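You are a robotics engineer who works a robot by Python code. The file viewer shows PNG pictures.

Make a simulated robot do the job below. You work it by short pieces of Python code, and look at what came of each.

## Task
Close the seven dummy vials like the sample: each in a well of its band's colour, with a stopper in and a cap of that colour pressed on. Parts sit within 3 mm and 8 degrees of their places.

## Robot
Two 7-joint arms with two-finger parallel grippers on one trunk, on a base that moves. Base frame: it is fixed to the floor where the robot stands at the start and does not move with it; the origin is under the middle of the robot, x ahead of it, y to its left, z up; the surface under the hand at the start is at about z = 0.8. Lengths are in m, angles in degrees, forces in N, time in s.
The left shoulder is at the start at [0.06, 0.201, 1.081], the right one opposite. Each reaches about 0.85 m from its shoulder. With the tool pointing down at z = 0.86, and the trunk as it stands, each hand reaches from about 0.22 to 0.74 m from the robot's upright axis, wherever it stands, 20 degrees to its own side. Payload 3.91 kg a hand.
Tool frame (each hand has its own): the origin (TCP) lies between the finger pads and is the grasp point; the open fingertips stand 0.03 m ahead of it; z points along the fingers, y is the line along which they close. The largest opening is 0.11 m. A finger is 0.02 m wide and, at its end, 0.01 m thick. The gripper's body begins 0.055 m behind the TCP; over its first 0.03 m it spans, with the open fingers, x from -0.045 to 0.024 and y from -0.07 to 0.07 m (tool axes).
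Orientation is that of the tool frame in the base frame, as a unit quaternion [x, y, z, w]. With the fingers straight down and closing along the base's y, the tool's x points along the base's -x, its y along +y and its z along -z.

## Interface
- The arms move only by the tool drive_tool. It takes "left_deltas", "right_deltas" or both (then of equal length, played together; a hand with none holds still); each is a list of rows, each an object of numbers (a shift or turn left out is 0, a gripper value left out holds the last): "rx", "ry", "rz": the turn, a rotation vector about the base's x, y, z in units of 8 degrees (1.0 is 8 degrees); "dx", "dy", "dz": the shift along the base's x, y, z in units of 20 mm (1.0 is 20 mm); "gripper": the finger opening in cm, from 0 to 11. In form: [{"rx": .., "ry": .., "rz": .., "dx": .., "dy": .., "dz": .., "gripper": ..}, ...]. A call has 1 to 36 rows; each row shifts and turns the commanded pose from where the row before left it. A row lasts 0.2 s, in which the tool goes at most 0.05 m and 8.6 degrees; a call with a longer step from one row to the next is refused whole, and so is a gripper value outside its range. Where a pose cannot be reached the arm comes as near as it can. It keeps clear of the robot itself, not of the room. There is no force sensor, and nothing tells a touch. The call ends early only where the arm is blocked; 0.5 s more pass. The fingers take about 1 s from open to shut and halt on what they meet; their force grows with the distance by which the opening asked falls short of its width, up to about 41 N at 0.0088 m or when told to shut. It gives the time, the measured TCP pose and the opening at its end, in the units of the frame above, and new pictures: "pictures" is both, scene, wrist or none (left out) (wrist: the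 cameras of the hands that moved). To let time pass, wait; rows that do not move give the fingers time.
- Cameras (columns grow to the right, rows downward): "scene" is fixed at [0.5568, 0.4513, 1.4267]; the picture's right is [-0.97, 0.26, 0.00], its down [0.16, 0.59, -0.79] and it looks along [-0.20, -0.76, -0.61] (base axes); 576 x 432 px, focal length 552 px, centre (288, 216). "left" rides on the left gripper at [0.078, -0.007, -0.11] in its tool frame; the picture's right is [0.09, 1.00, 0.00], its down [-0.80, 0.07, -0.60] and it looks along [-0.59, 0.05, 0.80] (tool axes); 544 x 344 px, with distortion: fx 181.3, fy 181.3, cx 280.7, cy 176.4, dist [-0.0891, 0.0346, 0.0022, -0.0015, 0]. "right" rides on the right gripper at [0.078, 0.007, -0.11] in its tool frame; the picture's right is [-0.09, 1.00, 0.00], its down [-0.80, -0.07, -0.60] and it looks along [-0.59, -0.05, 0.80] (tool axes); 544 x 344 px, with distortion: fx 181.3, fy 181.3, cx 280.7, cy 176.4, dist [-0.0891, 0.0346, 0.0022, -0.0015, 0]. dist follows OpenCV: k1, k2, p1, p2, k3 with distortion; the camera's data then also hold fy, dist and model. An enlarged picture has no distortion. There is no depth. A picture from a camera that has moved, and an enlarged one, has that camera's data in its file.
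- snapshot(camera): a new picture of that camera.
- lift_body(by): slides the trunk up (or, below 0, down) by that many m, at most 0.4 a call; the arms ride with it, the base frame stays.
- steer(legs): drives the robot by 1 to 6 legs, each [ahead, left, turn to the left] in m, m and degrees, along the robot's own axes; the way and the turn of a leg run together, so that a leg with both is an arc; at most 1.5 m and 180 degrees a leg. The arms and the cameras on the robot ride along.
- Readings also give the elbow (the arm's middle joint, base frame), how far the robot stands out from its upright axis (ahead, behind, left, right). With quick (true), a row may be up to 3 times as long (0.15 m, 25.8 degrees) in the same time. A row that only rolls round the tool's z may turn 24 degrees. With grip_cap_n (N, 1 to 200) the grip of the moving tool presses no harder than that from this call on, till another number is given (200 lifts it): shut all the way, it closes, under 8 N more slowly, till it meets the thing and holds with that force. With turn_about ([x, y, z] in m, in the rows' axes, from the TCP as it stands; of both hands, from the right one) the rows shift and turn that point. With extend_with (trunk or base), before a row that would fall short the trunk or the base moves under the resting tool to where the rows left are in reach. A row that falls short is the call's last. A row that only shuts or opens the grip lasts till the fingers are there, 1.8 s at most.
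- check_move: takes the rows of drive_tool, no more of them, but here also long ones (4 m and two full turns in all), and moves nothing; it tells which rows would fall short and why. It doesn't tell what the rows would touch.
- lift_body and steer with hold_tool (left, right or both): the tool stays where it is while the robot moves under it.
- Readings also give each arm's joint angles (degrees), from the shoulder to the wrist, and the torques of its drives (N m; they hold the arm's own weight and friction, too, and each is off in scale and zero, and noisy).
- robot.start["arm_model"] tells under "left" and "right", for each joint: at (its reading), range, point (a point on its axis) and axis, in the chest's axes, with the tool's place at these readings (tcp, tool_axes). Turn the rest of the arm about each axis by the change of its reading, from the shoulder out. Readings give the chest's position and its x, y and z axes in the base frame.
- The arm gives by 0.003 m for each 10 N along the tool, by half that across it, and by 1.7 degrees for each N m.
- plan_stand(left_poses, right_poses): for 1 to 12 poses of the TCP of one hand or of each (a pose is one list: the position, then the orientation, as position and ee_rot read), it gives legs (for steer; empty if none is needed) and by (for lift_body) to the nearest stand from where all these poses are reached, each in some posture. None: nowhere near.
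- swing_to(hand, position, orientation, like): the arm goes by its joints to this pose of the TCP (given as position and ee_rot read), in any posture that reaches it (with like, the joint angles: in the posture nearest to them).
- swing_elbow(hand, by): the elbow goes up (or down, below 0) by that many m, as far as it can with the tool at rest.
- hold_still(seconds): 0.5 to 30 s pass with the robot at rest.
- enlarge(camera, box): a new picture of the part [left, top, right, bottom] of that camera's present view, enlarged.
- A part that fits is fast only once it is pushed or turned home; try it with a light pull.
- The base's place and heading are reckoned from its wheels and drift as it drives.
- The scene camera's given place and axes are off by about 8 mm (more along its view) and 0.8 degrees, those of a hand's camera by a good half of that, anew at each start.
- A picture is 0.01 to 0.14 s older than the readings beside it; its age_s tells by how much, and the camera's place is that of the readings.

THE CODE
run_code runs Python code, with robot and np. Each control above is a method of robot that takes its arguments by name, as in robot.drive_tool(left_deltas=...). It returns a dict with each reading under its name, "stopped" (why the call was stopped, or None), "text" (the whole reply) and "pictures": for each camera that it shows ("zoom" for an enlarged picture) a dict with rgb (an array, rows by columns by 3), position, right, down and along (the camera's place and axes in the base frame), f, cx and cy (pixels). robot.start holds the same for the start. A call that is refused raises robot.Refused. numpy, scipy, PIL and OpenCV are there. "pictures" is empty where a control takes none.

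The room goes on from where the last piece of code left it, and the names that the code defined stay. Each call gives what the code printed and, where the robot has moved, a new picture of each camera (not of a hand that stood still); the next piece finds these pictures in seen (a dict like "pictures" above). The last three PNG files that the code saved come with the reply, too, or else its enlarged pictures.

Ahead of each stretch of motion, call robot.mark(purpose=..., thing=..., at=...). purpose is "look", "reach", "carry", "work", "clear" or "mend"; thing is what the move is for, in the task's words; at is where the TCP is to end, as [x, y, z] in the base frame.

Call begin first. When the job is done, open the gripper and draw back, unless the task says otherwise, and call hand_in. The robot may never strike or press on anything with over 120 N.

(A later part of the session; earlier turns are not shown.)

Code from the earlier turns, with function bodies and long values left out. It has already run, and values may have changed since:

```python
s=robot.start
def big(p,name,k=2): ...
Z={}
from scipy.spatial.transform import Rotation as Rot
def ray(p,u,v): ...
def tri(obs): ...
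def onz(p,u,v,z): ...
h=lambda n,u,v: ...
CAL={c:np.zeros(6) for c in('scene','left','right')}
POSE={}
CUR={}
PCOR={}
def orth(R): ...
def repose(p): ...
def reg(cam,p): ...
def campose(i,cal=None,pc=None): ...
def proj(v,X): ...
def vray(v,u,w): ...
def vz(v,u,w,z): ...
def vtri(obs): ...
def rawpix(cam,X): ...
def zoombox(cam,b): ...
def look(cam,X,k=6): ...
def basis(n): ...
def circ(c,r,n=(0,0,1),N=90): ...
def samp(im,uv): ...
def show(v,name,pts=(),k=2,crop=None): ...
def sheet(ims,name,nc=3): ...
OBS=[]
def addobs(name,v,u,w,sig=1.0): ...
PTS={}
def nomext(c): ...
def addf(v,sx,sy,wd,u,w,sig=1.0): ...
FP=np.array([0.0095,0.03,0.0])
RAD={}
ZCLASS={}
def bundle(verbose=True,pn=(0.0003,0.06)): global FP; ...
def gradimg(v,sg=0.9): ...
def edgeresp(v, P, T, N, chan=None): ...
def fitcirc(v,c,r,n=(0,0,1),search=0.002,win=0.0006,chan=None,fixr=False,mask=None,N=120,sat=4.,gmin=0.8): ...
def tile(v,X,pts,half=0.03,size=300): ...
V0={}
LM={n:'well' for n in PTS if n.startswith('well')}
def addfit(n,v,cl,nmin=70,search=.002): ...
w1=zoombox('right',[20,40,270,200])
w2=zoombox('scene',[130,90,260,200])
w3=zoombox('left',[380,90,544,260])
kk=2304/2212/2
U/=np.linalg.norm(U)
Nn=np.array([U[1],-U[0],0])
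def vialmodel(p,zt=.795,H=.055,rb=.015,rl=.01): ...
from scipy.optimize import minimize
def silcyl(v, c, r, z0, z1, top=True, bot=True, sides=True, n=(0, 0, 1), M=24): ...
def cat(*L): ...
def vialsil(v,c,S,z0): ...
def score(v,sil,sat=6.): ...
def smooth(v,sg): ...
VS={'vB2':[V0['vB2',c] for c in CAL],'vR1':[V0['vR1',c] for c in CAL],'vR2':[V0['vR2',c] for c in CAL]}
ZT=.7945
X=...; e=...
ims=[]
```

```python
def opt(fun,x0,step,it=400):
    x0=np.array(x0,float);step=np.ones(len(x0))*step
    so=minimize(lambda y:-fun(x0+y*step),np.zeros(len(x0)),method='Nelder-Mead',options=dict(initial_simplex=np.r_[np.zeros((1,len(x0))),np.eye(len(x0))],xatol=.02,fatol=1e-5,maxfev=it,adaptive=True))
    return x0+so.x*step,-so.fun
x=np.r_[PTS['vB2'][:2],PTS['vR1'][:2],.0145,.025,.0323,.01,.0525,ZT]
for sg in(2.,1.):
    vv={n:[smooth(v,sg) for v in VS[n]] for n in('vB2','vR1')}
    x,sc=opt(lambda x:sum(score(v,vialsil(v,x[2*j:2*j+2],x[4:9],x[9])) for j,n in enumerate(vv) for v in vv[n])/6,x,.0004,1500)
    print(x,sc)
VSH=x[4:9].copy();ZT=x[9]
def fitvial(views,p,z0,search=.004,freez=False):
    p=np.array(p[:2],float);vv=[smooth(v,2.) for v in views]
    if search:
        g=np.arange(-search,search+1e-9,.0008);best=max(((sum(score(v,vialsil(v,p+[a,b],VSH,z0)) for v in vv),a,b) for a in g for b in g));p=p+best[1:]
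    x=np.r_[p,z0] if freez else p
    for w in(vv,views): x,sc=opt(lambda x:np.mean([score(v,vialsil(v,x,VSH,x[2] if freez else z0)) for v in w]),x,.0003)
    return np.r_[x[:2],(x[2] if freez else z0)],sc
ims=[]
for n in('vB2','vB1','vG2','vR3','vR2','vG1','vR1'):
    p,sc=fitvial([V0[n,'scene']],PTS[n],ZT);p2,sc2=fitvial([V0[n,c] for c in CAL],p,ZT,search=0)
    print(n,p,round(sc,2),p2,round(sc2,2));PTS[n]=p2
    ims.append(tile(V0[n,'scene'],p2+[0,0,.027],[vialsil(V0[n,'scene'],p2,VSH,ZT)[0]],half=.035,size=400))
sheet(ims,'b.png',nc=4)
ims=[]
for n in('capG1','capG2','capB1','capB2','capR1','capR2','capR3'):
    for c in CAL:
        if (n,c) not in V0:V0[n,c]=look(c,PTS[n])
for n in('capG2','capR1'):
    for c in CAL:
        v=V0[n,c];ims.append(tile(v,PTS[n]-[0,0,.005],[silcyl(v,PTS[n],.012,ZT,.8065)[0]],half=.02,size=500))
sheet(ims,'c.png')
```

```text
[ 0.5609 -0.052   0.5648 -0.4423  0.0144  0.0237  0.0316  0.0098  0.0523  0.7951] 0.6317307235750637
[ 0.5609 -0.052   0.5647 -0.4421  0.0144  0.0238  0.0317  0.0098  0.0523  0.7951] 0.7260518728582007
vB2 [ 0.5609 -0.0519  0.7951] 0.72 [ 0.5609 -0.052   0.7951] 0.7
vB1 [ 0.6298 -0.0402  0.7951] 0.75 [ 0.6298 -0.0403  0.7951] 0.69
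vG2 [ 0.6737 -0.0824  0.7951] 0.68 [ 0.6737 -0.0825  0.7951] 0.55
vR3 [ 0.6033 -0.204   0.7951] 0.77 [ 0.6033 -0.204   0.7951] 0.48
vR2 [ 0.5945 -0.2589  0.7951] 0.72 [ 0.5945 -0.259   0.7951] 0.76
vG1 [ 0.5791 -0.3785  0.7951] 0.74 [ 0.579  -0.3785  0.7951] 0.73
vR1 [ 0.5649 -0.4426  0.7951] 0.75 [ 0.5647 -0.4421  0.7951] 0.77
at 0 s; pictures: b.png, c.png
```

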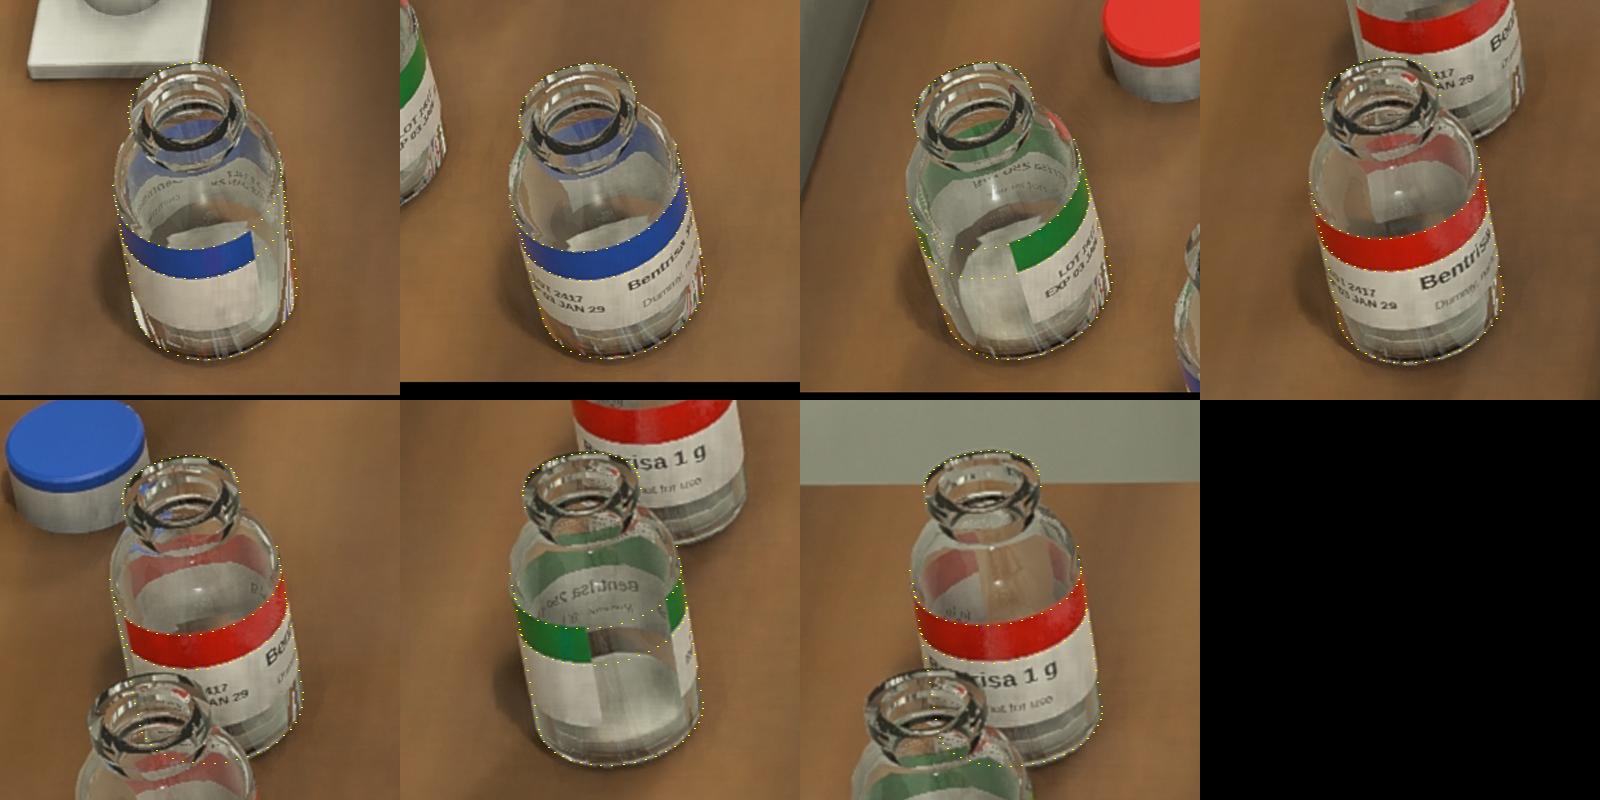

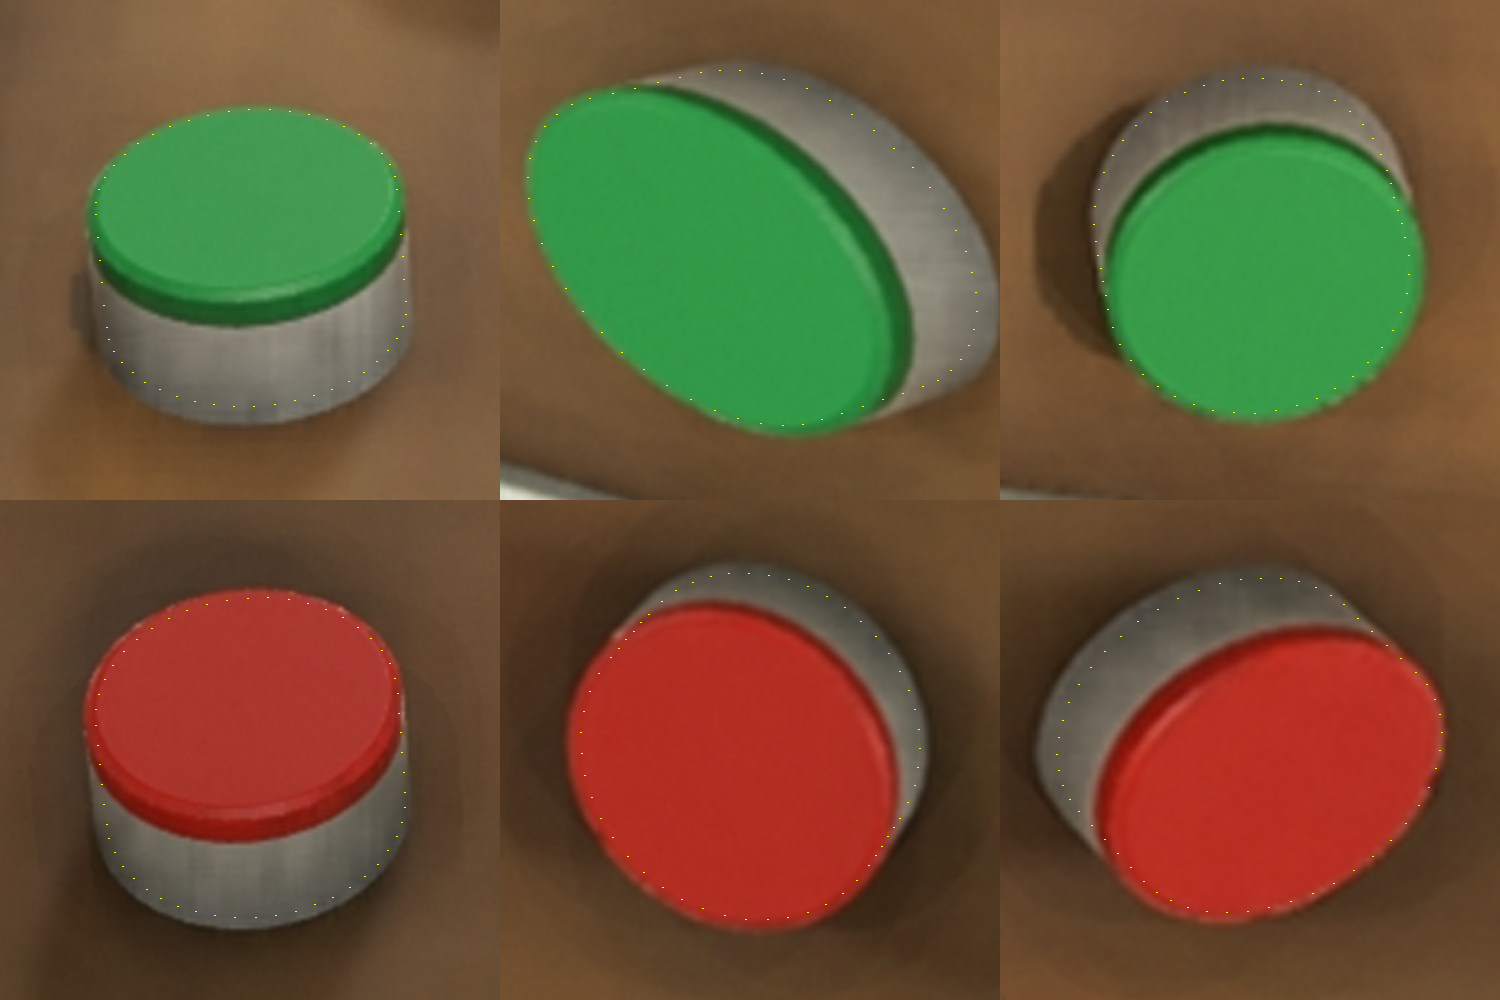

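```python
def capsil(v,c,S,ztop,bot=True):
    r,hc,hb=S
    L=[silcyl(v,c,r,ztop-hc,ztop-.0005,sides=5,bot=bot),silcyl(v,c,r,ztop-hb,0,top=False,sides=False)]
    return cat(*L)
x=np.r_[PTS['capG2'][:2],PTS['capR1'][:2],.0126,.0125,.003,.8067]
for sg in(2.,1.):
    vv={n:[smooth(V0[n,c],sg) for c in CAL] for n in('capG2','capR1')}
    x,sc=opt(lambda x:sum(score(v,capsil(v,x[2*j:2*j+2],x[4:7],x[7])) for j,n in enumerate(vv) for v in vv[n])/6,x,.0004,1500)
    print(x,sc)
CSH=x[4:7].copy();ZC=x[7]
def fitcap(views,p,search=.003,freez=False,bot=True):
    p=np.array(p,float);vv=[smooth(v,2.) for v in views]
    if search:
        g=np.arange(-search,search+1e-9,.0007);best=max(((sum(score(v,capsil(v,p[:2]+[a,b],CSH,p[2],bot)) for v in vv),a,b) for a in g for b in g));p[:2]+=best[1:]
    x=p if freez else p[:2]
    for w in(vv,views): x,sc=opt(lambda x:np.mean([score(v,capsil(v,x,CSH,x[2] if freez else p[2],bot)) for v in w]),x,.0003)
    return np.r_[x[:2],(x[2] if freez else p[2])],sc
for n in('capG1','capG2','capB1','capB2','capR1','capR2','capR3'):
    p,sc=fitcap([V0[n,c] for c in CAL],np.r_[PTS[n][:2],ZC]);print(n,p,round(sc,2));PTS[n]=p
p=vz(Z['j'],454/2,517/2,.854);print(p)
for c in CAL:V0['sample',c]=look(c,p)
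ims=[tile(V0['sample',c],p-[0,0,.02],[capsil(V0['sample',c],p,CSH,p[2])[0]],half=.045,size=500) for c in CAL]
sheet(ims,'b.png')
PTS['LD']=vz(Z['f'],475/2,375/2,.8085)
ims=[]
for n in('LA','LB','LC','LD'):
    for c in CAL:
        V0[n,c]=look(c,PTS[n]);ims.append(tile(V0[n,c],PTS[n],[],half=.02,size=420))
sheet(ims,'c.png')
```

```text
[ 0.4673 -0.3546  0.4951 -0.1385  0.0124  0.0131  0.0034  0.8073] 0.7026459587623597
[ 0.4674 -0.3546  0.4951 -0.1386  0.0126  0.0128  0.0029  0.807 ] 0.7924715963493641
capG1 [ 0.4316 -0.4129  0.807 ] 0.79
capG2 [ 0.4674 -0.3546  0.807 ] 0.79
capB1 [ 0.6147 -0.3292  0.807 ] 0.81
capB2 [ 0.4842 -0.2119  0.807 ] 0.64
capR1 [ 0.4951 -0.1386  0.807 ] 0.81
capR2 [ 0.6453 -0.1354  0.807 ] 0.62
capR3 [ 0.5561 -0.0011  0.807 ] 0.78
[ 0.3523 -0.4004  0.854 ]
at 0 s; pictures: b.png, c.png
```

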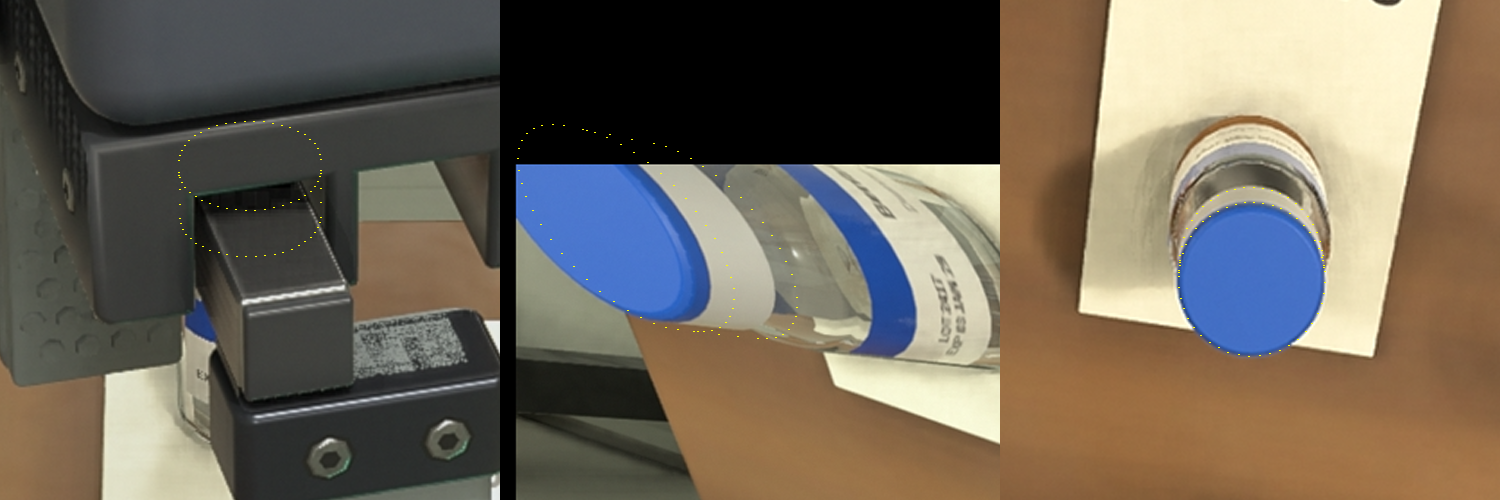

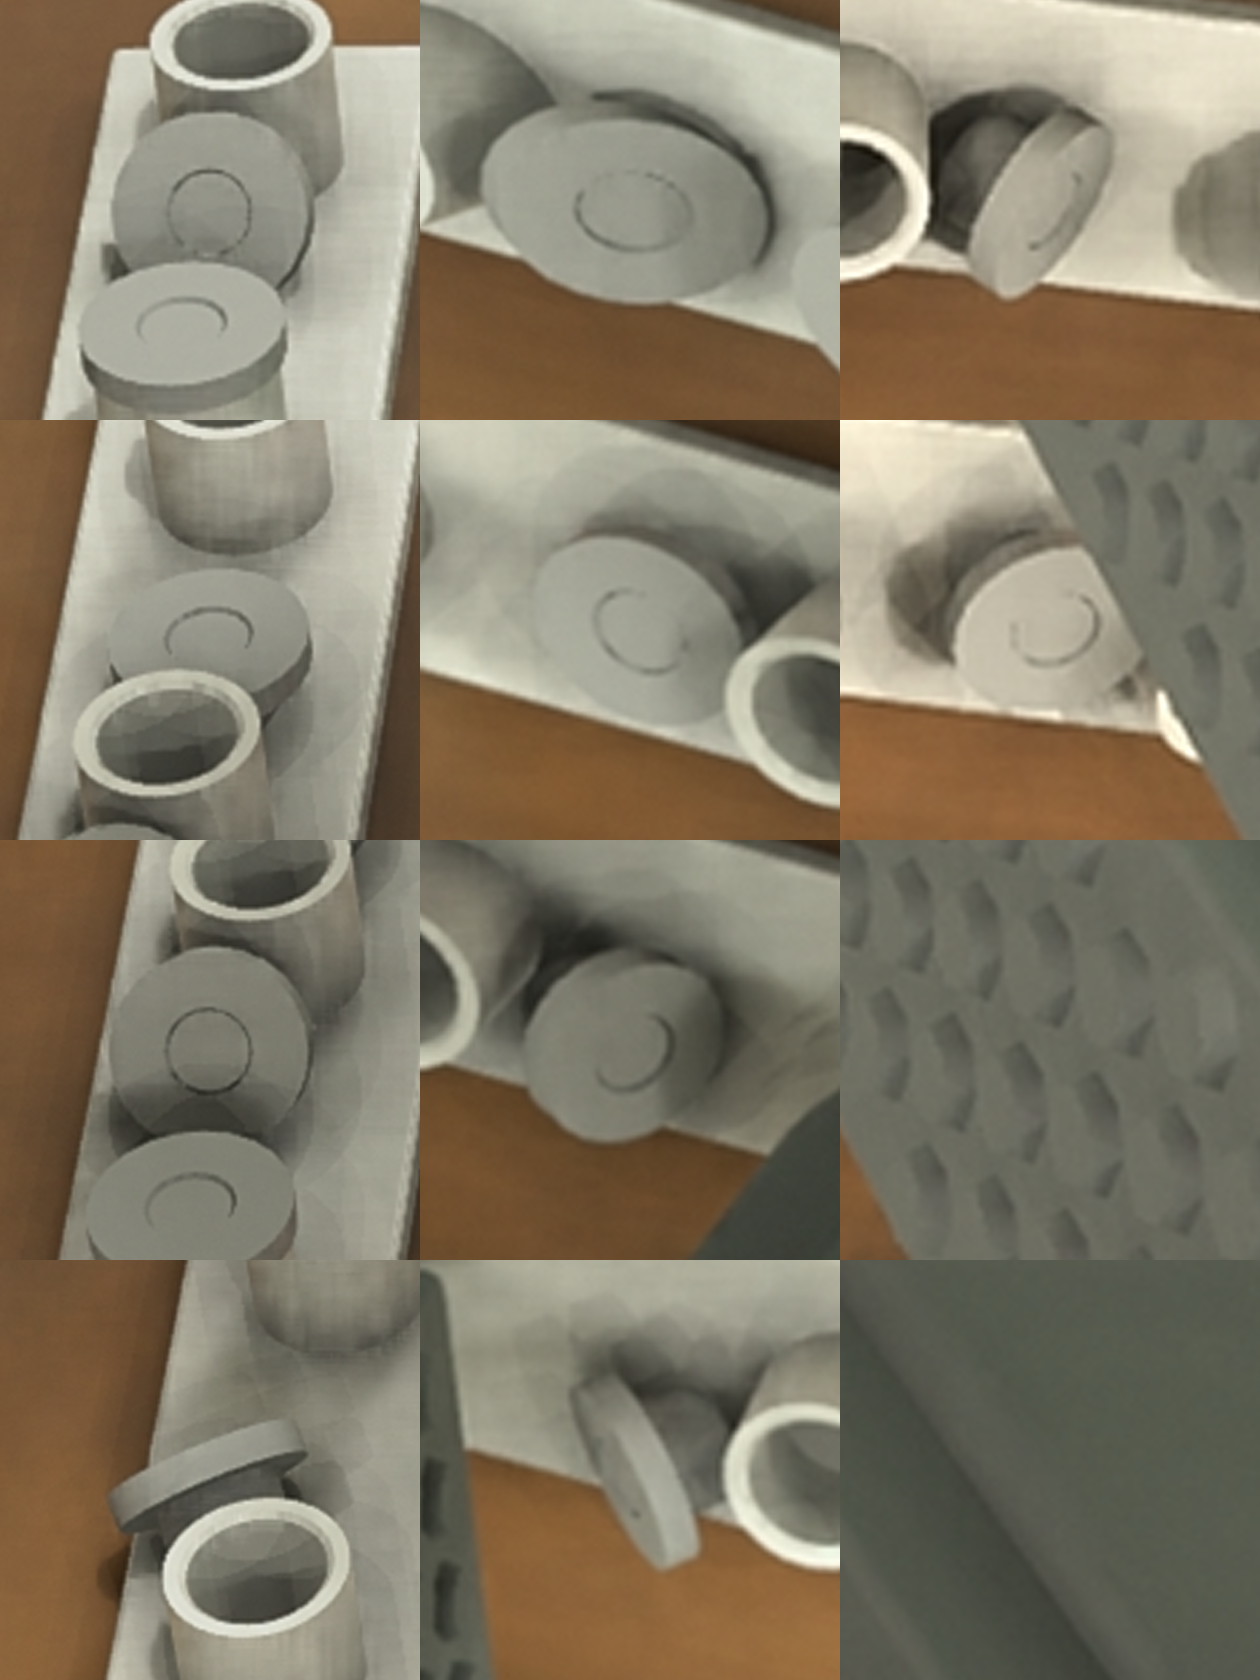

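```python
RS,TS=.00955,.0033
def axis_of(tilt,az):
    t,a=np.radians([tilt,az]);return np.array([np.sin(t)*np.cos(a),np.sin(t)*np.sin(a),np.cos(t)])
def stopsil(v,c,n,ring=True,M=60):
    # c: centre of the top face, n: axis
    o,R=campose(v['id']);e1,e2=basis(n);d=o-c;a=np.arctan2(d@e2,d@e1);front=d@n>0
    P=[];Tn=[];Nr=[]
    def arc(t,cc,r):
        D=np.outer(np.cos(t),e1)+np.outer(np.sin(t),e2);P.append(cc+r*D);Tn.append(np.cross(n,D));Nr.append(D)
    full=np.linspace(0,2*np.pi,M,endpoint=False);half=a+np.linspace(-1.45,1.45,M//2)
    arc(full if front else half,c,RS);arc(half if front else full,c-TS*n,RS)
    if ring and front:arc(full[::2],c,.0039)
    return [np.concatenate(x) for x in(P,Tn,Nr)]
def tilt_az(n):return np.degrees(np.arccos(n[2])),np.degrees(np.arctan2(n[1],n[0]))
def fitstop(views,c,n,sgs=(2.,1.),fixn=False,step=.0004):
    c=np.array(c,float);n=np.array(n,float)
    for sg in sgs:
        w=[smooth(v,sg) for v in views];e1,e2=basis(n)
        def nn(x):
            if fixn:return n
            m=n+(x[3]*e1+x[4]*e2)/RS;return m/np.linalg.norm(m)
        x,sc=opt(lambda x:np.mean([score(v,stopsil(v,x[:3],nn(x)),3.) for v in w]),np.r_[c,[] if fixn else [0,0]],step,900)
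        c,n=x[:3],nn(x)
    return c,n,sc
def tpix(v,X,half,size,x,y):
    uv=proj(v,X);oo,R=campose(v['id']);a=half*v['f']/((X-oo)@R)[2];return (v,uv[0]+(x-size/2)*2*a/size,uv[1]+(y-size/2)*2*a/size)
PTS['LD']=vtri([tpix(V0['LD','scene'],PTS['LD'],.02,420,203,1465-1260),tpix(V0['LD','left'],PTS['LD'],.02,420,622-420,1475-1260)])[0]
ST={};ims=[]
for n,cs,inits in(('LA',CAL,[(55,70),(60,60),(65,75)]),('LB',CAL,[(0,0)]),('LC',['scene','left'],[(50,80),(60,80),(45,90)]),('LD',['scene','left'],[(60,-75),(65,-85),(60,-65)])):
    vs=[V0[n,c] for c in cs]
    c,a,sc=max((fitstop(vs,PTS[n],axis_of(*i)) for i in inits),key=lambda q:q[2]);ST[n]=(c,a)
    print(n,c,np.round(tilt_az(a),1),round(sc,2),'N,U off sleeve line',round((c-PTS['sl4'])@Nn*1000,1),round((c-PTS['sl4'])@U*1000,1))
    ims+=[tile(v,c,[stopsil(v,c,a)[0]],half=.016,size=380) for v in vs]
sheet(ims,'c.png',nc=4)
print([round((PTS[n]-PTS['sl4'])@U*1000,1) for n in('sl1','st2','st3','sl4','sl5','st6','sl7')])
```

```text
LA [ 0.5031 -0.4003  0.8092] [57.3 69.8] 0.75 N,U off sleeve line 1.5 -129.7
LB [ 0.539  -0.2429  0.8101] [  7.4 162.5] 0.68 N,U off sleeve line -1.0 31.7
LC [ 0.5522 -0.2061  0.8088] [47.8 87.6] 0.72 N,U off sleeve line 3.1 70.6
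LD [ 0.5718 -0.1474  0.809 ] [ 55.7 -75.3] 0.79 N,U off sleeve line 8.2 132.3
[np.float64(-150.9), np.float64(-100.5), np.float64(-50.2), np.float64(0.0), np.float64(50.4), np.float64(100.5), np.float64(150.8)]
at 0 s; pictures: c.png
```

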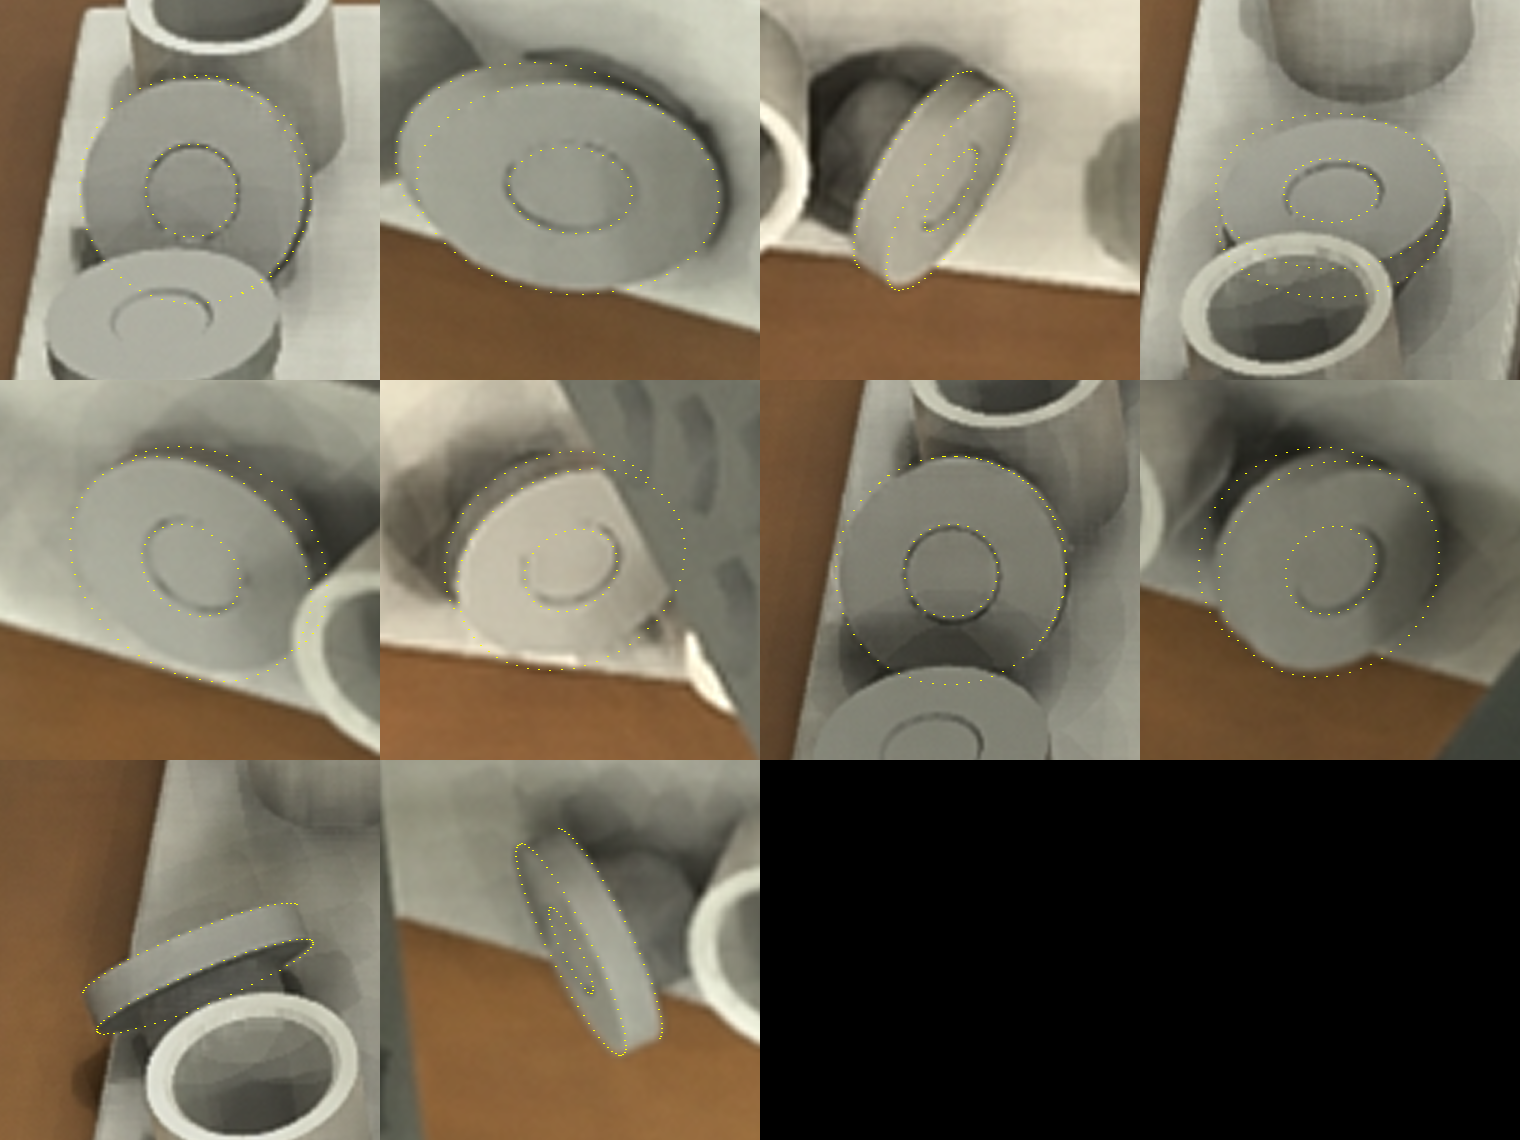

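```python
from scipy.spatial.transform import Slerp
R0=np.diag([-1.,1,-1]);EZ=np.array([0,0,1.])
YAW=np.degrees(np.arctan2(Nn[1],Nn[0]))
def ori(yaw,tilt=0): return Rot.from_euler('z',yaw,degrees=True).as_matrix()@R0@Rot.from_euler('y',-tilt,degrees=True).as_matrix()
def tcp(tip,R): return np.asarray(tip)-0.03*R[:,2]
def toolpose(cam='right',cor=True):
    i=CUR[cam];P=POSE[i];t,Rn=nomext(cam);pos,R=P['pos'],P['R']
    if cor and i in PCOR: pos,R=pos+R@PCOR[i][:3],R@Rot.from_rotvec(PCOR[i][3:]).as_matrix()
    Rt=R@Rn.T;return pos-Rt@t,Rt
CMD={h:(np.array(s[h+'_position']),Rot.from_quat(s[h+'_ee_rot']).as_matrix()) for h in('left','right')}
def path(start,wps,blend=.03,vmax=.04,v0=.008,v1=.006,acc=.012,wmax=7.5,n=None):
    P=[start[0]]+[np.asarray(w[0],float) for w in wps];Rs=Rot.from_matrix([start[1]]+[w[1] for w in wps])
    K=len(wps);sl=Slerp(np.arange(K+1),Rs);P=np.array(P);L=np.linalg.norm(np.diff(P,axis=0),axis=1)+1e-9
    lin=lambda u:np.stack([np.interp(u,np.arange(K+1),P[:,k]) for k in range(3)],-1)
    u=np.linspace(0,K,400*K+1);X=lin(u)
    for j in range(1,K):
        b=min(blend,.48*L[j-1],.48*L[j]);a0,a1=j-b/L[j-1],j+b/L[j];m=(u>a0)&(u<a1)
        t=np.where(u[m]<j,.5*(u[m]-a0)/(j-a0),.5+.5*(u[m]-j)/(a1-j))[:,None];X[m]=(1-t)**2*lin(a0)+2*t*(1-t)*P[j]+t**2*lin(a1)
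    Q=sl(u);dth=np.degrees((Q[1:]*Q[:-1].inv()).magnitude());ds=np.maximum(np.linalg.norm(np.diff(X,axis=0),axis=1),dth/wmax*vmax)+1e-12
    S=np.cumsum(ds)-ds/2;vv=np.minimum(vmax,np.minimum(np.sqrt(v0**2+2*acc*S),np.sqrt(v1**2+2*acc*.6*(ds.sum()-S))))
    t=np.r_[0,np.cumsum(ds/vv)];n=n or int(np.ceil(t[-1]));uu=np.interp(np.linspace(0,t[-1],n+1)[1:],t,u)
    return [(np.array([np.interp(a,u,X[:,k]) for k in range(3)]),sl(min(a,K)).as_matrix()) for a in uu]
def rows_of(start,poses,grip=None):
    out=[];p,R=start
    for j,(q,Q) in enumerate(poses):
        d=(q-p)/.02;w=np.degrees(Rot.from_matrix(Q@R.T).as_rotvec())/8
        r=dict(zip(('dx','dy','dz','rx','ry','rz'),[round(float(a),5) for a in np.r_[d,w]]))
        if grip and j in grip:r['gripper']=grip[j]
        out.append(r);p,R=q,Q
    return out
LAST={}
def report(r,hand='right'):
    LAST.clear();LAST.update({k:v for k,v in r.items() if k!='pictures'})
    for c,p in r['pictures'].items():
        if c in CAL:reg(c,p)
    if hand not in r['pictures']: reg(hand,robot.snapshot(camera=hand)['pictures'][hand])
    p,R=toolpose(hand);cp,cR=CMD[hand]
    print('t',r['time'],'stop',r['stopped'],'tcp',p,'err mm',((p-cp)*1000).round(1),'read',((np.array(r[hand+'_position'])-cp)*1000).round(1),'deg',np.degrees(Rot.from_matrix(R@cR.T).as_rotvec()).round(2),'w',r[hand+'_width'])
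    print('   q',r[hand+'_joint angles'],'tq',r[hand+'_joint torques'],'chest',r['chest position'],r['robot x, y, heading'])
def run(poses,grip=None,cap=None,left=None):
    kw=dict(right_deltas=rows_of(CMD['right'],poses,grip),pictures='wrist')
    if left:kw['left_deltas']=rows_of(CMD['left'],left)
    if cap:kw['grip_cap_n']=cap
    r=robot.drive_tool(**kw);CMD['right']=poses[-1]
    if left:CMD['left']=left[-1]
    report(r)
    if r['stopped']:print(r['text']);raise RuntimeError('stopped')
    return r
def go(wps,grip=None,cap=None,**kw): return run(path(CMD['right'],wps,**kw),grip,cap)
def jaw(cm,cap=None): return run([CMD['right']],{0:cm},cap)
def chk(wps,hand='right'):
    r=robot.check_move(**{hand+'_deltas':rows_of(CMD[hand],wps)});return r['text']
RV=ori(YAW,15);print(RV)
HG=.0265
for n in('vR1','vG2','vB1','wellB1','wellG2','wellR3'):
    p=PTS[n].copy();p[2]=ZT+HG
    print(n,chk([(tcp(p+[0,0,.09],RV),RV),(tcp(p,RV),RV)]))
print(chk([(np.array([.33,.30,1.10]),R0)],'left'))
```

```text
[[-0.9383  0.2374  0.2514]
 [ 0.2293  0.9714 -0.0614]
 [-0.2588  0.     -0.9659]]
vR1 every row is in reach
vG2 every row is in reach
vB1 right hand would fall short: row 1 (row 1: the arm would meet the other arm; short by 0.009 m and 0.0 degrees; the last pose is in reach with the trunk moved by -0.3 m; with extend_with the robot looks for a place from which the rows are in reach)
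wellB1 every row is in reach
wellG2 every row is in reach
wellR3 every row is in reach
every row is in reach
at 0 s; pictures: scene
```

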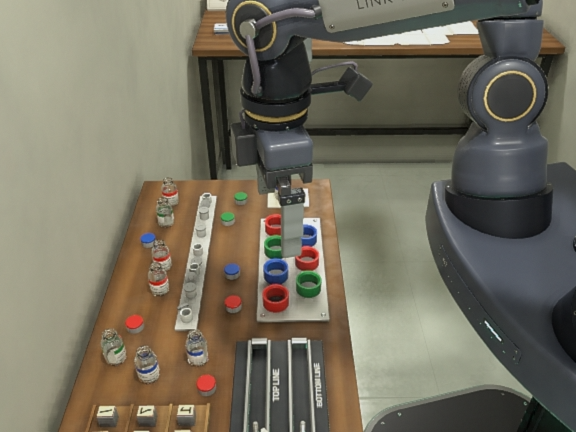

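```python
p=PTS['vR1'].copy();p[2]=ZT+HG
robot.mark(purpose='reach',thing='red vial',at=[float(a) for a in tcp(p,RV)])
ps=path(CMD['right'],[(tcp(p+[-.02,0,.11],RV),RV),(tcp(p+[0,0,.05],RV),RV)],blend=.05)
pl=path(CMD['left'],[(np.array([.33,.29,1.10]),R0)],n=len(ps))
print(len(ps),max(np.linalg.norm(a[0]-b[0]) for a,b in zip(pl,pl[1:])))
r=run(ps,{2:4.4},left=pl)
print(r['text'])
```

```text
12 0.038677426233227494
t 3.5 stop None tcp [ 0.5552 -0.4377  0.9008] err mm [-1.9  2.5  0.2] read [-0.2  2.4  2.5] deg [-0.26 -0.03  0.08] w 0.0446
   q [21.9, 40.7, -4.3, 80.5, -20.0, 36.7, 0.1] tq [-5.86, -16.87, 1.71, -5.62, 0.02, -0.21, -0.02] chest [0.0015, -0.0003, 1.0802] [-0.0036, -0.0027, 0.1]
time: 3.5
left_position: [0.3273, 0.2907, 1.1013]
left_ee_rot: [0.0, 1.0, 0.001, -0.001]
left_width: 0.1099
left_joint angles: [-19.1, -5.5, -19.2, 112.7, -22.9, 73.9, 6.8]
left_joint torques: [-1.36, -1.98, 1.84, -5.98, 0.01, -0.03, -0.08]
left_elbow: [0.0315, 0.3268, 1.3922]
right_position: [0.557, -0.4378, 0.9031]
right_ee_rot: [0.117, 0.985, -0.017, 0.129]
right_width: 0.0446
right_joint angles: [21.9, 40.7, -4.3, 80.5, -20.0, 36.7, 0.1]
right_joint torques: [-5.86, -16.87, 1.71, -5.62, 0.02, -0.21, -0.02]
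right_elbow: [0.2642, -0.3661, 1.2923]
left joints allow a turn about the tool's z of: [180.0, -160.0]
right joints allow a turn about the tool's z of: [220.0, -200.0]
trunk travel left (down, up): [-0.525, 0.065]
robot x, y, heading: [-0.0036, -0.0027, 0.1]
stands out: [0.587, 0.287, 0.391, 0.494]
chest position: [0.0015, -0.0003, 1.0802]
chest axes: [[1.0, 0.0, -0.0015], [0.0, 1.0, 0.0003], [0.0015, -0.0003, 1.0]]
at 4 s; pictures: scene, right, left
```

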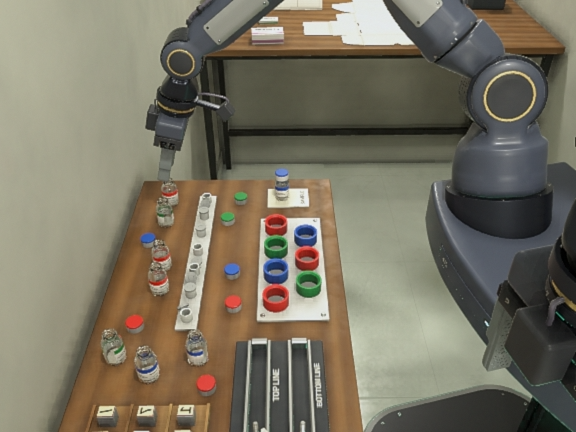

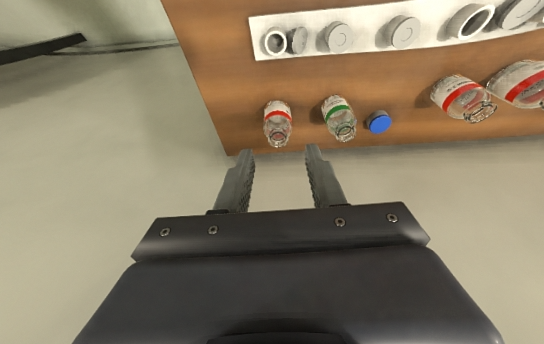

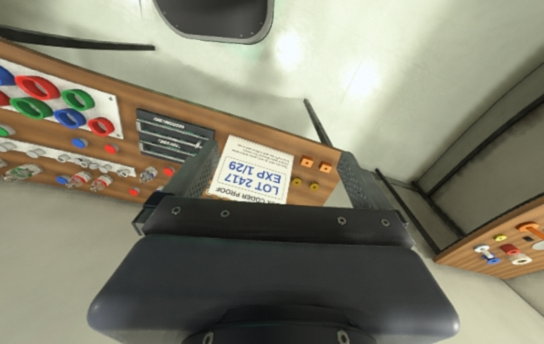

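```python
print(POSE[CUR['right']],CUR)
for p in (r['pictures']['right'],seen['right'],robot.snapshot(camera='right')['pictures']['right']):
    pos,R=repose(p);t,Rn=nomext('right');Rt=R@Rn.T;print(pos,pos-Rt@t,Rot.from_matrix(Rt).as_quat(),p['age_s'])
q=robot.snapshot(camera='right');print(q['text'])
p=seen['left'];pos,R=repose(p);t,Rn=nomext('left');Rt=R@Rn.T;print(pos,pos-Rt@t,Rot.from_matrix(Rt).as_quat(),p['age_s'])
def visible(cam,X,m=12):
    (u,w),d=rawpix(cam,X);o,R=campose(CUR[cam]);q=(X-o)@R
    return d>.05 and np.hypot(q[0],q[1])/d<1.6 and m<u<544-m and m<w<200
for n in LM:
    if visible('right',PTS[n]):
        v=look('right',PTS[n]);f=fitcirc(v,PTS[n],RAD[LM[n]],search=.005)
        if f:print(n,v['id'],((f['c']-PTS[n])*1000).round(2),f['n'],round(f['r']*1000,2))
```

```text
{'cam': 'right', 'pos': array([ 0.4562, -0.4063,  0.9867]), 'R': array([[ 0.317 ,  0.5857,  0.746 ],
       [ 0.9483, -0.211 , -0.2373],
       [ 0.0184,  0.7826, -0.6223]])} {'scene': 0, 'left': 4, 'right': 3}
[ 0.4562 -0.4063  0.9867] [ 0.5552 -0.4377  0.9008] [ 0.1176  0.9843 -0.0177  0.1302] 0.023
[ 0.4562 -0.4063  0.9867] [ 0.5552 -0.4377  0.9008] [ 0.1176  0.9843 -0.0177  0.1302] 0.023
[ 0.4562 -0.4063  0.9867] [ 0.5552 -0.4377  0.9008] [ 0.1176  0.9843 -0.0177  0.1302] 0.023
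taken
[0.2523 0.2848 1.2112] [0.3298 0.2919 1.1011] [-0.0007  1.      0.0008 -0.0007] 0.018
sl1 3 [-0.58  1.4   0.  ] 117 8.75
sl4 3 [-0.13  3.15  0.  ] 120 8.74
st2 3 [-0.39  1.96  0.  ] 96 9.64
st3 3 [-0.25  2.62  0.  ] 103 9.63
at 4 s; pictures: 137_zoom.png, 138_zoom.png, 139_zoom.png
```

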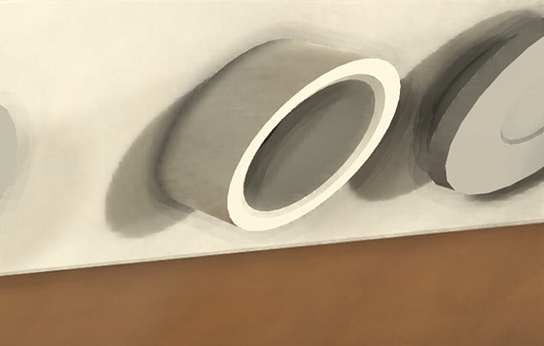

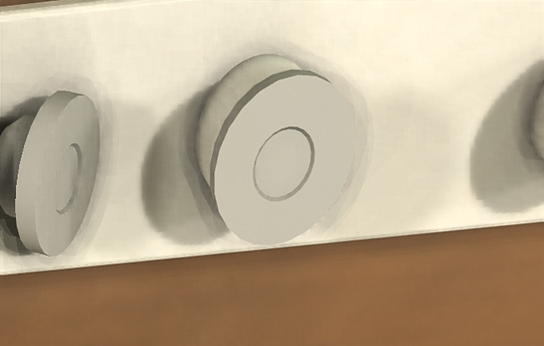

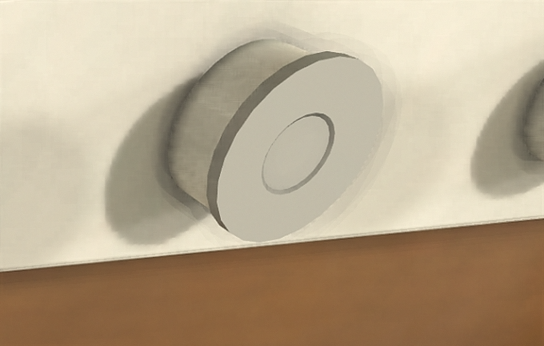

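```python
def fview(w):
    # enlarged view of the fingertips
    p,R=toolpose();return [look('right',p+R@np.array([0,sy*w/2,.03])) for sy in(-1,1)]
CAPS=[n for n in PTS if n.startswith('cap')];VIALS=[n for n in PTS if n[0]=='v' and len(n)==3]
def addcap(n,v,smin=.66,search=.003):
    p,sc=fitcap([v],PTS[n],search=search)
    if sc<smin:return None
    o,R=campose(v['id']);d=np.linalg.norm(p-o);OBS[:]=[q for q in OBS if (q[0],q[1])!=(n,v['id'])]
    addobs(n,v,*proj(v,p),sig=max(.6,.00015*v['f']/d));return p
for n in CAPS:
    ZCLASS[n]='cap'
    print(n,[c for c in CAL if addcap(n,V0[n,c],search=0) is not None])
GONE=set()
def survey(cam='right',search=.004,names=None,keep=None):
    ok=[]
    for n in names or (list(LM)+CAPS):
        if n in GONE or not visible(cam,PTS[n]):continue
        v=look(cam,PTS[n])
        if keep is not None:keep[n]=v
        if (addfit(n,v,LM[n],search=search) if n in LM else addcap(n,v,search=search)) is not None:ok.append(n)
    return ok
K1={};print(survey(keep=K1))
sd,names=bundle(pn=(.0012,.15))
print(toolpose()[0],CMD['right'][0])
fv=fview(.0446);p,R=toolpose()
pts=np.array([p+R@np.array([sx*FP[0],sy*.0223,FP[1]]) for sy in(-1,1) for sx in(1,-1)])
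ims=[tile(fv[j],pts[2*j:2*j+2].mean(0),[pts],half=.016,size=600) for j in(0,1)]
vs=look('scene',p+R[:,2]*.03);ims.append(tile(vs,p+R[:,2]*.03,[pts],half=.035,size=600))
sheet(ims,'a.png')
```

```text
capG2 ['scene', 'left', 'right']
capG1 ['scene', 'left', 'right']
capB1 ['scene', 'left', 'right']
capB2 ['scene', 'left']
capR1 ['scene', 'left', 'right']
capR2 ['scene', 'left']
capR3 ['scene', 'left', 'right']
['sl1', 'sl4', 'st2', 'st3', 'capB1']
scene [ -0.4753   0.4034 -10.3465] [ 0.218  -0.4024 -0.1198] sd [1.83 1.46 2.83] [0.052 0.103 0.104]
left [ 0.2654 -0.7347 -4.7732] [ 0.1682  0.154  -0.1613] sd [0.5  0.56 0.95] [0.16  0.153 0.104]
right [-0.4991 -2.9686  1.4404] [-0.0959  0.5739  0.2178] sd [0.48 0.51 0.91] [0.143 0.151 0.095]
FP [ 9.4097 30.0103 -0.0587] rms 0.24 finger [ 0.1  0.  -0.1 -0.5 -0.2 -0.5  0.1  1.  -0.1  0.4 -0.1  0.4  0.4  0.1 -0.1 -1.1] rad 0.47 {'well': np.float64(20.47), 'sl': np.float64(8.63), 'st': np.float64(9.49)}
bad []
pcor {1: array([-0.47, -0.41, -0.14,  0.02, -0.01,  0.12]), 2: array([ 0.81,  0.42, -0.21, -0.  ,  0.09,  0.02]), 3: array([-0.34, -0.18,  0.33, -0.04,  0.01, -0.04])}
[ 0.5553 -0.4381  0.9005] [ 0.5572 -0.4402  0.9006]
at 4 s; pictures: a.png
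```

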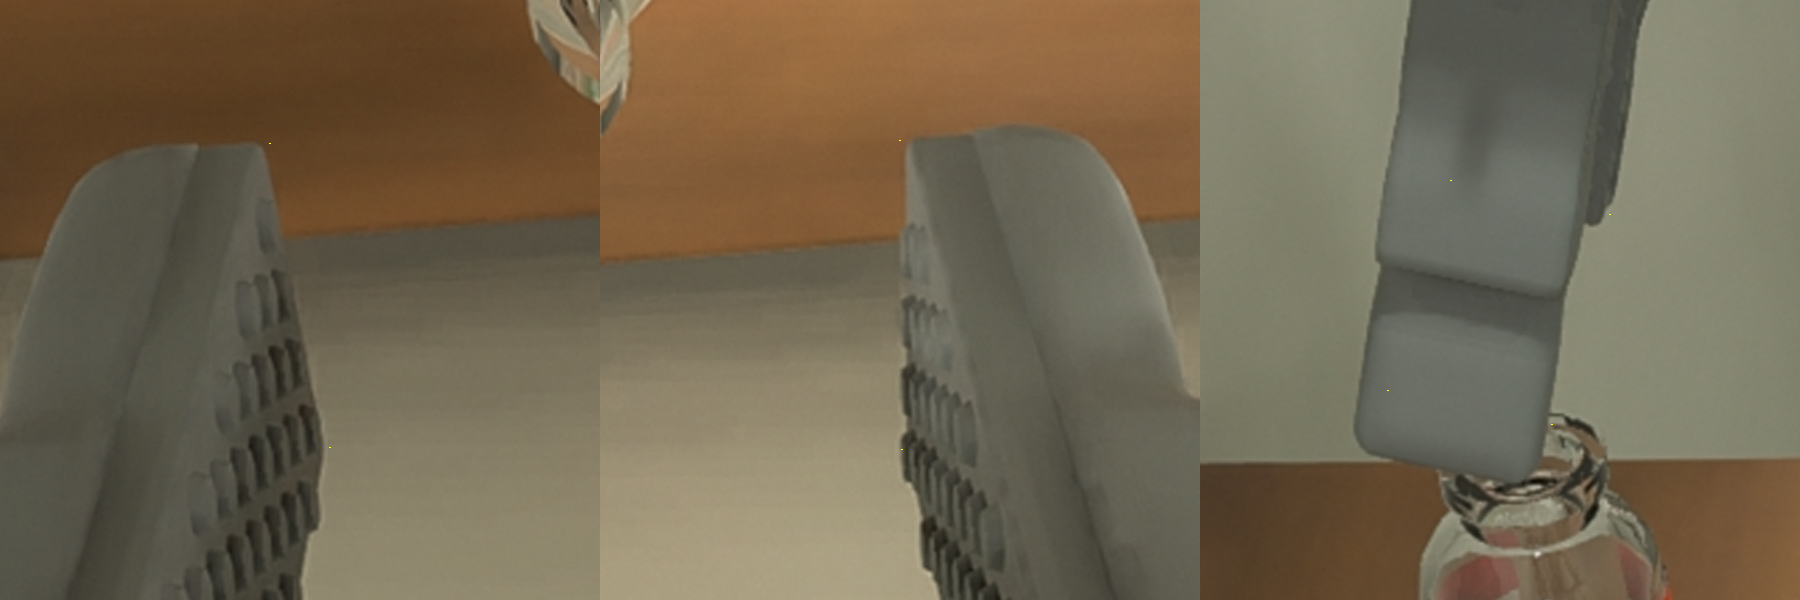

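```python
ZC=np.mean([PTS[n][2] for n in CAPS]);print('ZC',ZC,{n:PTS[n] for n in('sl1','st2','wellR1','screw','stripc1')})
vh=look('right',PTS['vR1']+[0,0,.027],k=3);vh2=look('right',PTS['vG1']+[0,0,.027],k=3)
VS={'vB2':[V0['vB2',c] for c in CAL],'vR1':[V0['vR1',c] for c in CAL]+[vh],'vG1':[V0['vG1',c] for c in CAL]+[vh2]}
ZV=ZC-.0119
x=np.r_[np.concatenate([fitvial(VS[n],PTS[n],ZV,search=.0024)[0][:2] for n in VS]),VSH]
x,sc=opt(lambda x:np.mean([score(v,vialsil(v,x[2*j:2*j+2],x[6:11],ZV)) for j,n in enumerate(VS) for v in VS[n]]),x,.0003,1500);print(x,sc);VSH=x[6:11].copy()
for n in VIALS:PTS[n]=fitvial([V0[n,'scene']],PTS[n],ZV,search=.0024)[0];print(n,PTS[n])
print('hand only',fitvial([vh],PTS['vR1'],ZV,search=0))
x=np.r_[CSH];x,sc=opt(lambda x:np.mean([score(V0[n,c],capsil(V0[n,c],PTS[n],x,ZC)) for n in('capG1','capG2','capR1') for c in CAL]),x,.0002);CSH=x;print('cap',CSH,sc)
# well: outer foot and inner floor
vw=look('scene',PTS['wellB2']);vw2=look('scene',PTS['wellR1']);p=PTS['wellB2']
for z in np.arange(.797,.804,.0005):print(round(z,4),round(score(vw,silcyl(vw,p,RAD['well'],z,0,top=False,sides=False)),2),end=' | ')
x,sc=opt(lambda x:np.mean([score(v,silcyl(v,p,x[0],0,x[1],bot=False,sides=False))+score(v,[a for a in silcyl(v,p,x[0],0,x[2],bot=False,sides=False)]) for v in(vw,V0['wellB2','left'],V0['wellB2','right'])]),[.016,.8195,.8005],.0005);print('\ninner',x,sc)
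vsam=look('scene',np.array([.352,-.4,.83]));ps=vz(Z['j'],454/2,517/2,.858)
best=max((fitcap([vsam,V0['sample','right']],vz(Z['j'],454/2,517/2,z),search=.0014,freez=True) for z in(.854,.856,.858,.86)),key=lambda q:q[1]);print('sample cap',best)
pv=fitvial([vsam],best[0],ZV+.001,search=0,freez=True);print('sample vial',pv)
sheet([tile(vw,p,[circ(p*[1,1,0]+[0,0,x[1]],x[0],N=50),circ(p*[1,1,0]+[0,0,x[2]],x[0],N=50)],half=.035,size=600),tile(vsam,best[0]-[0,0,.03],[capsil(vsam,best[0],CSH,best[0][2])[0],vialsil(vsam,pv[0],VSH,pv[0][2])[0]],half=.04,size=600),tile(vh,PTS['vR1']+[0,0,.027],[vialsil(vh,PTS['vR1'],VSH,ZV)[0]],half=.04,size=600)],'a.png')
```

```text
ZC 0.8091745610616562 {'sl1': array([ 0.4956, -0.4193,  0.8165]), 'st2': array([ 0.5075, -0.3706,  0.8198]), 'wellR1': array([ 0.3867, -0.2998,  0.8225]), 'screw': array([ 0.3656, -0.0825,  0.8027]), 'stripc1': array([ 0.4755, -0.4348,  0.8005])}
[ 0.5593 -0.0526  0.5634 -0.4409  0.5776 -0.3778  0.0145  0.024   0.0318  0.0098  0.052 ] 0.743651829312925
vR1 [ 0.5634 -0.4412  0.7973]
vG1 [ 0.5777 -0.3777  0.7973]
vR2 [ 0.593  -0.2585  0.7973]
vR3 [ 0.6018 -0.2037  0.7973]
vG2 [ 0.6717 -0.0831  0.7973]
vB1 [ 0.6282 -0.041   0.7973]
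vB2 [ 0.5594 -0.0525  0.7973]
hand only (array([ 0.5635, -0.4412,  0.7973]), np.float64(0.8233550213340717))
cap [0.0125 0.0128 0.0029] 0.7991620670570165
0.797 0.37 | 0.7975 0.37 | 0.798 0.4 | 0.7985 0.4 | 0.799 0.4 | 0.7995 0.42 | 0.8 0.44 | 0.8005 0.47 | 0.801 0.44 | 0.8015 0.54 | 0.802 0.74 | 0.8025 0.85 | 0.803 0.87 | 0.8035 0.75 | 0.804 0.57 | 
inner [0.0154 0.8197 0.8023] 1.4541043710445887
sample cap (array([ 0.3512, -0.3993,  0.8587]), np.float64(0.8417547865242354))
sample vial (array([ 0.3504, -0.4027,  0.7983]), np.float64(0.6354740760784408))
at 4 s; pictures: a.png
```

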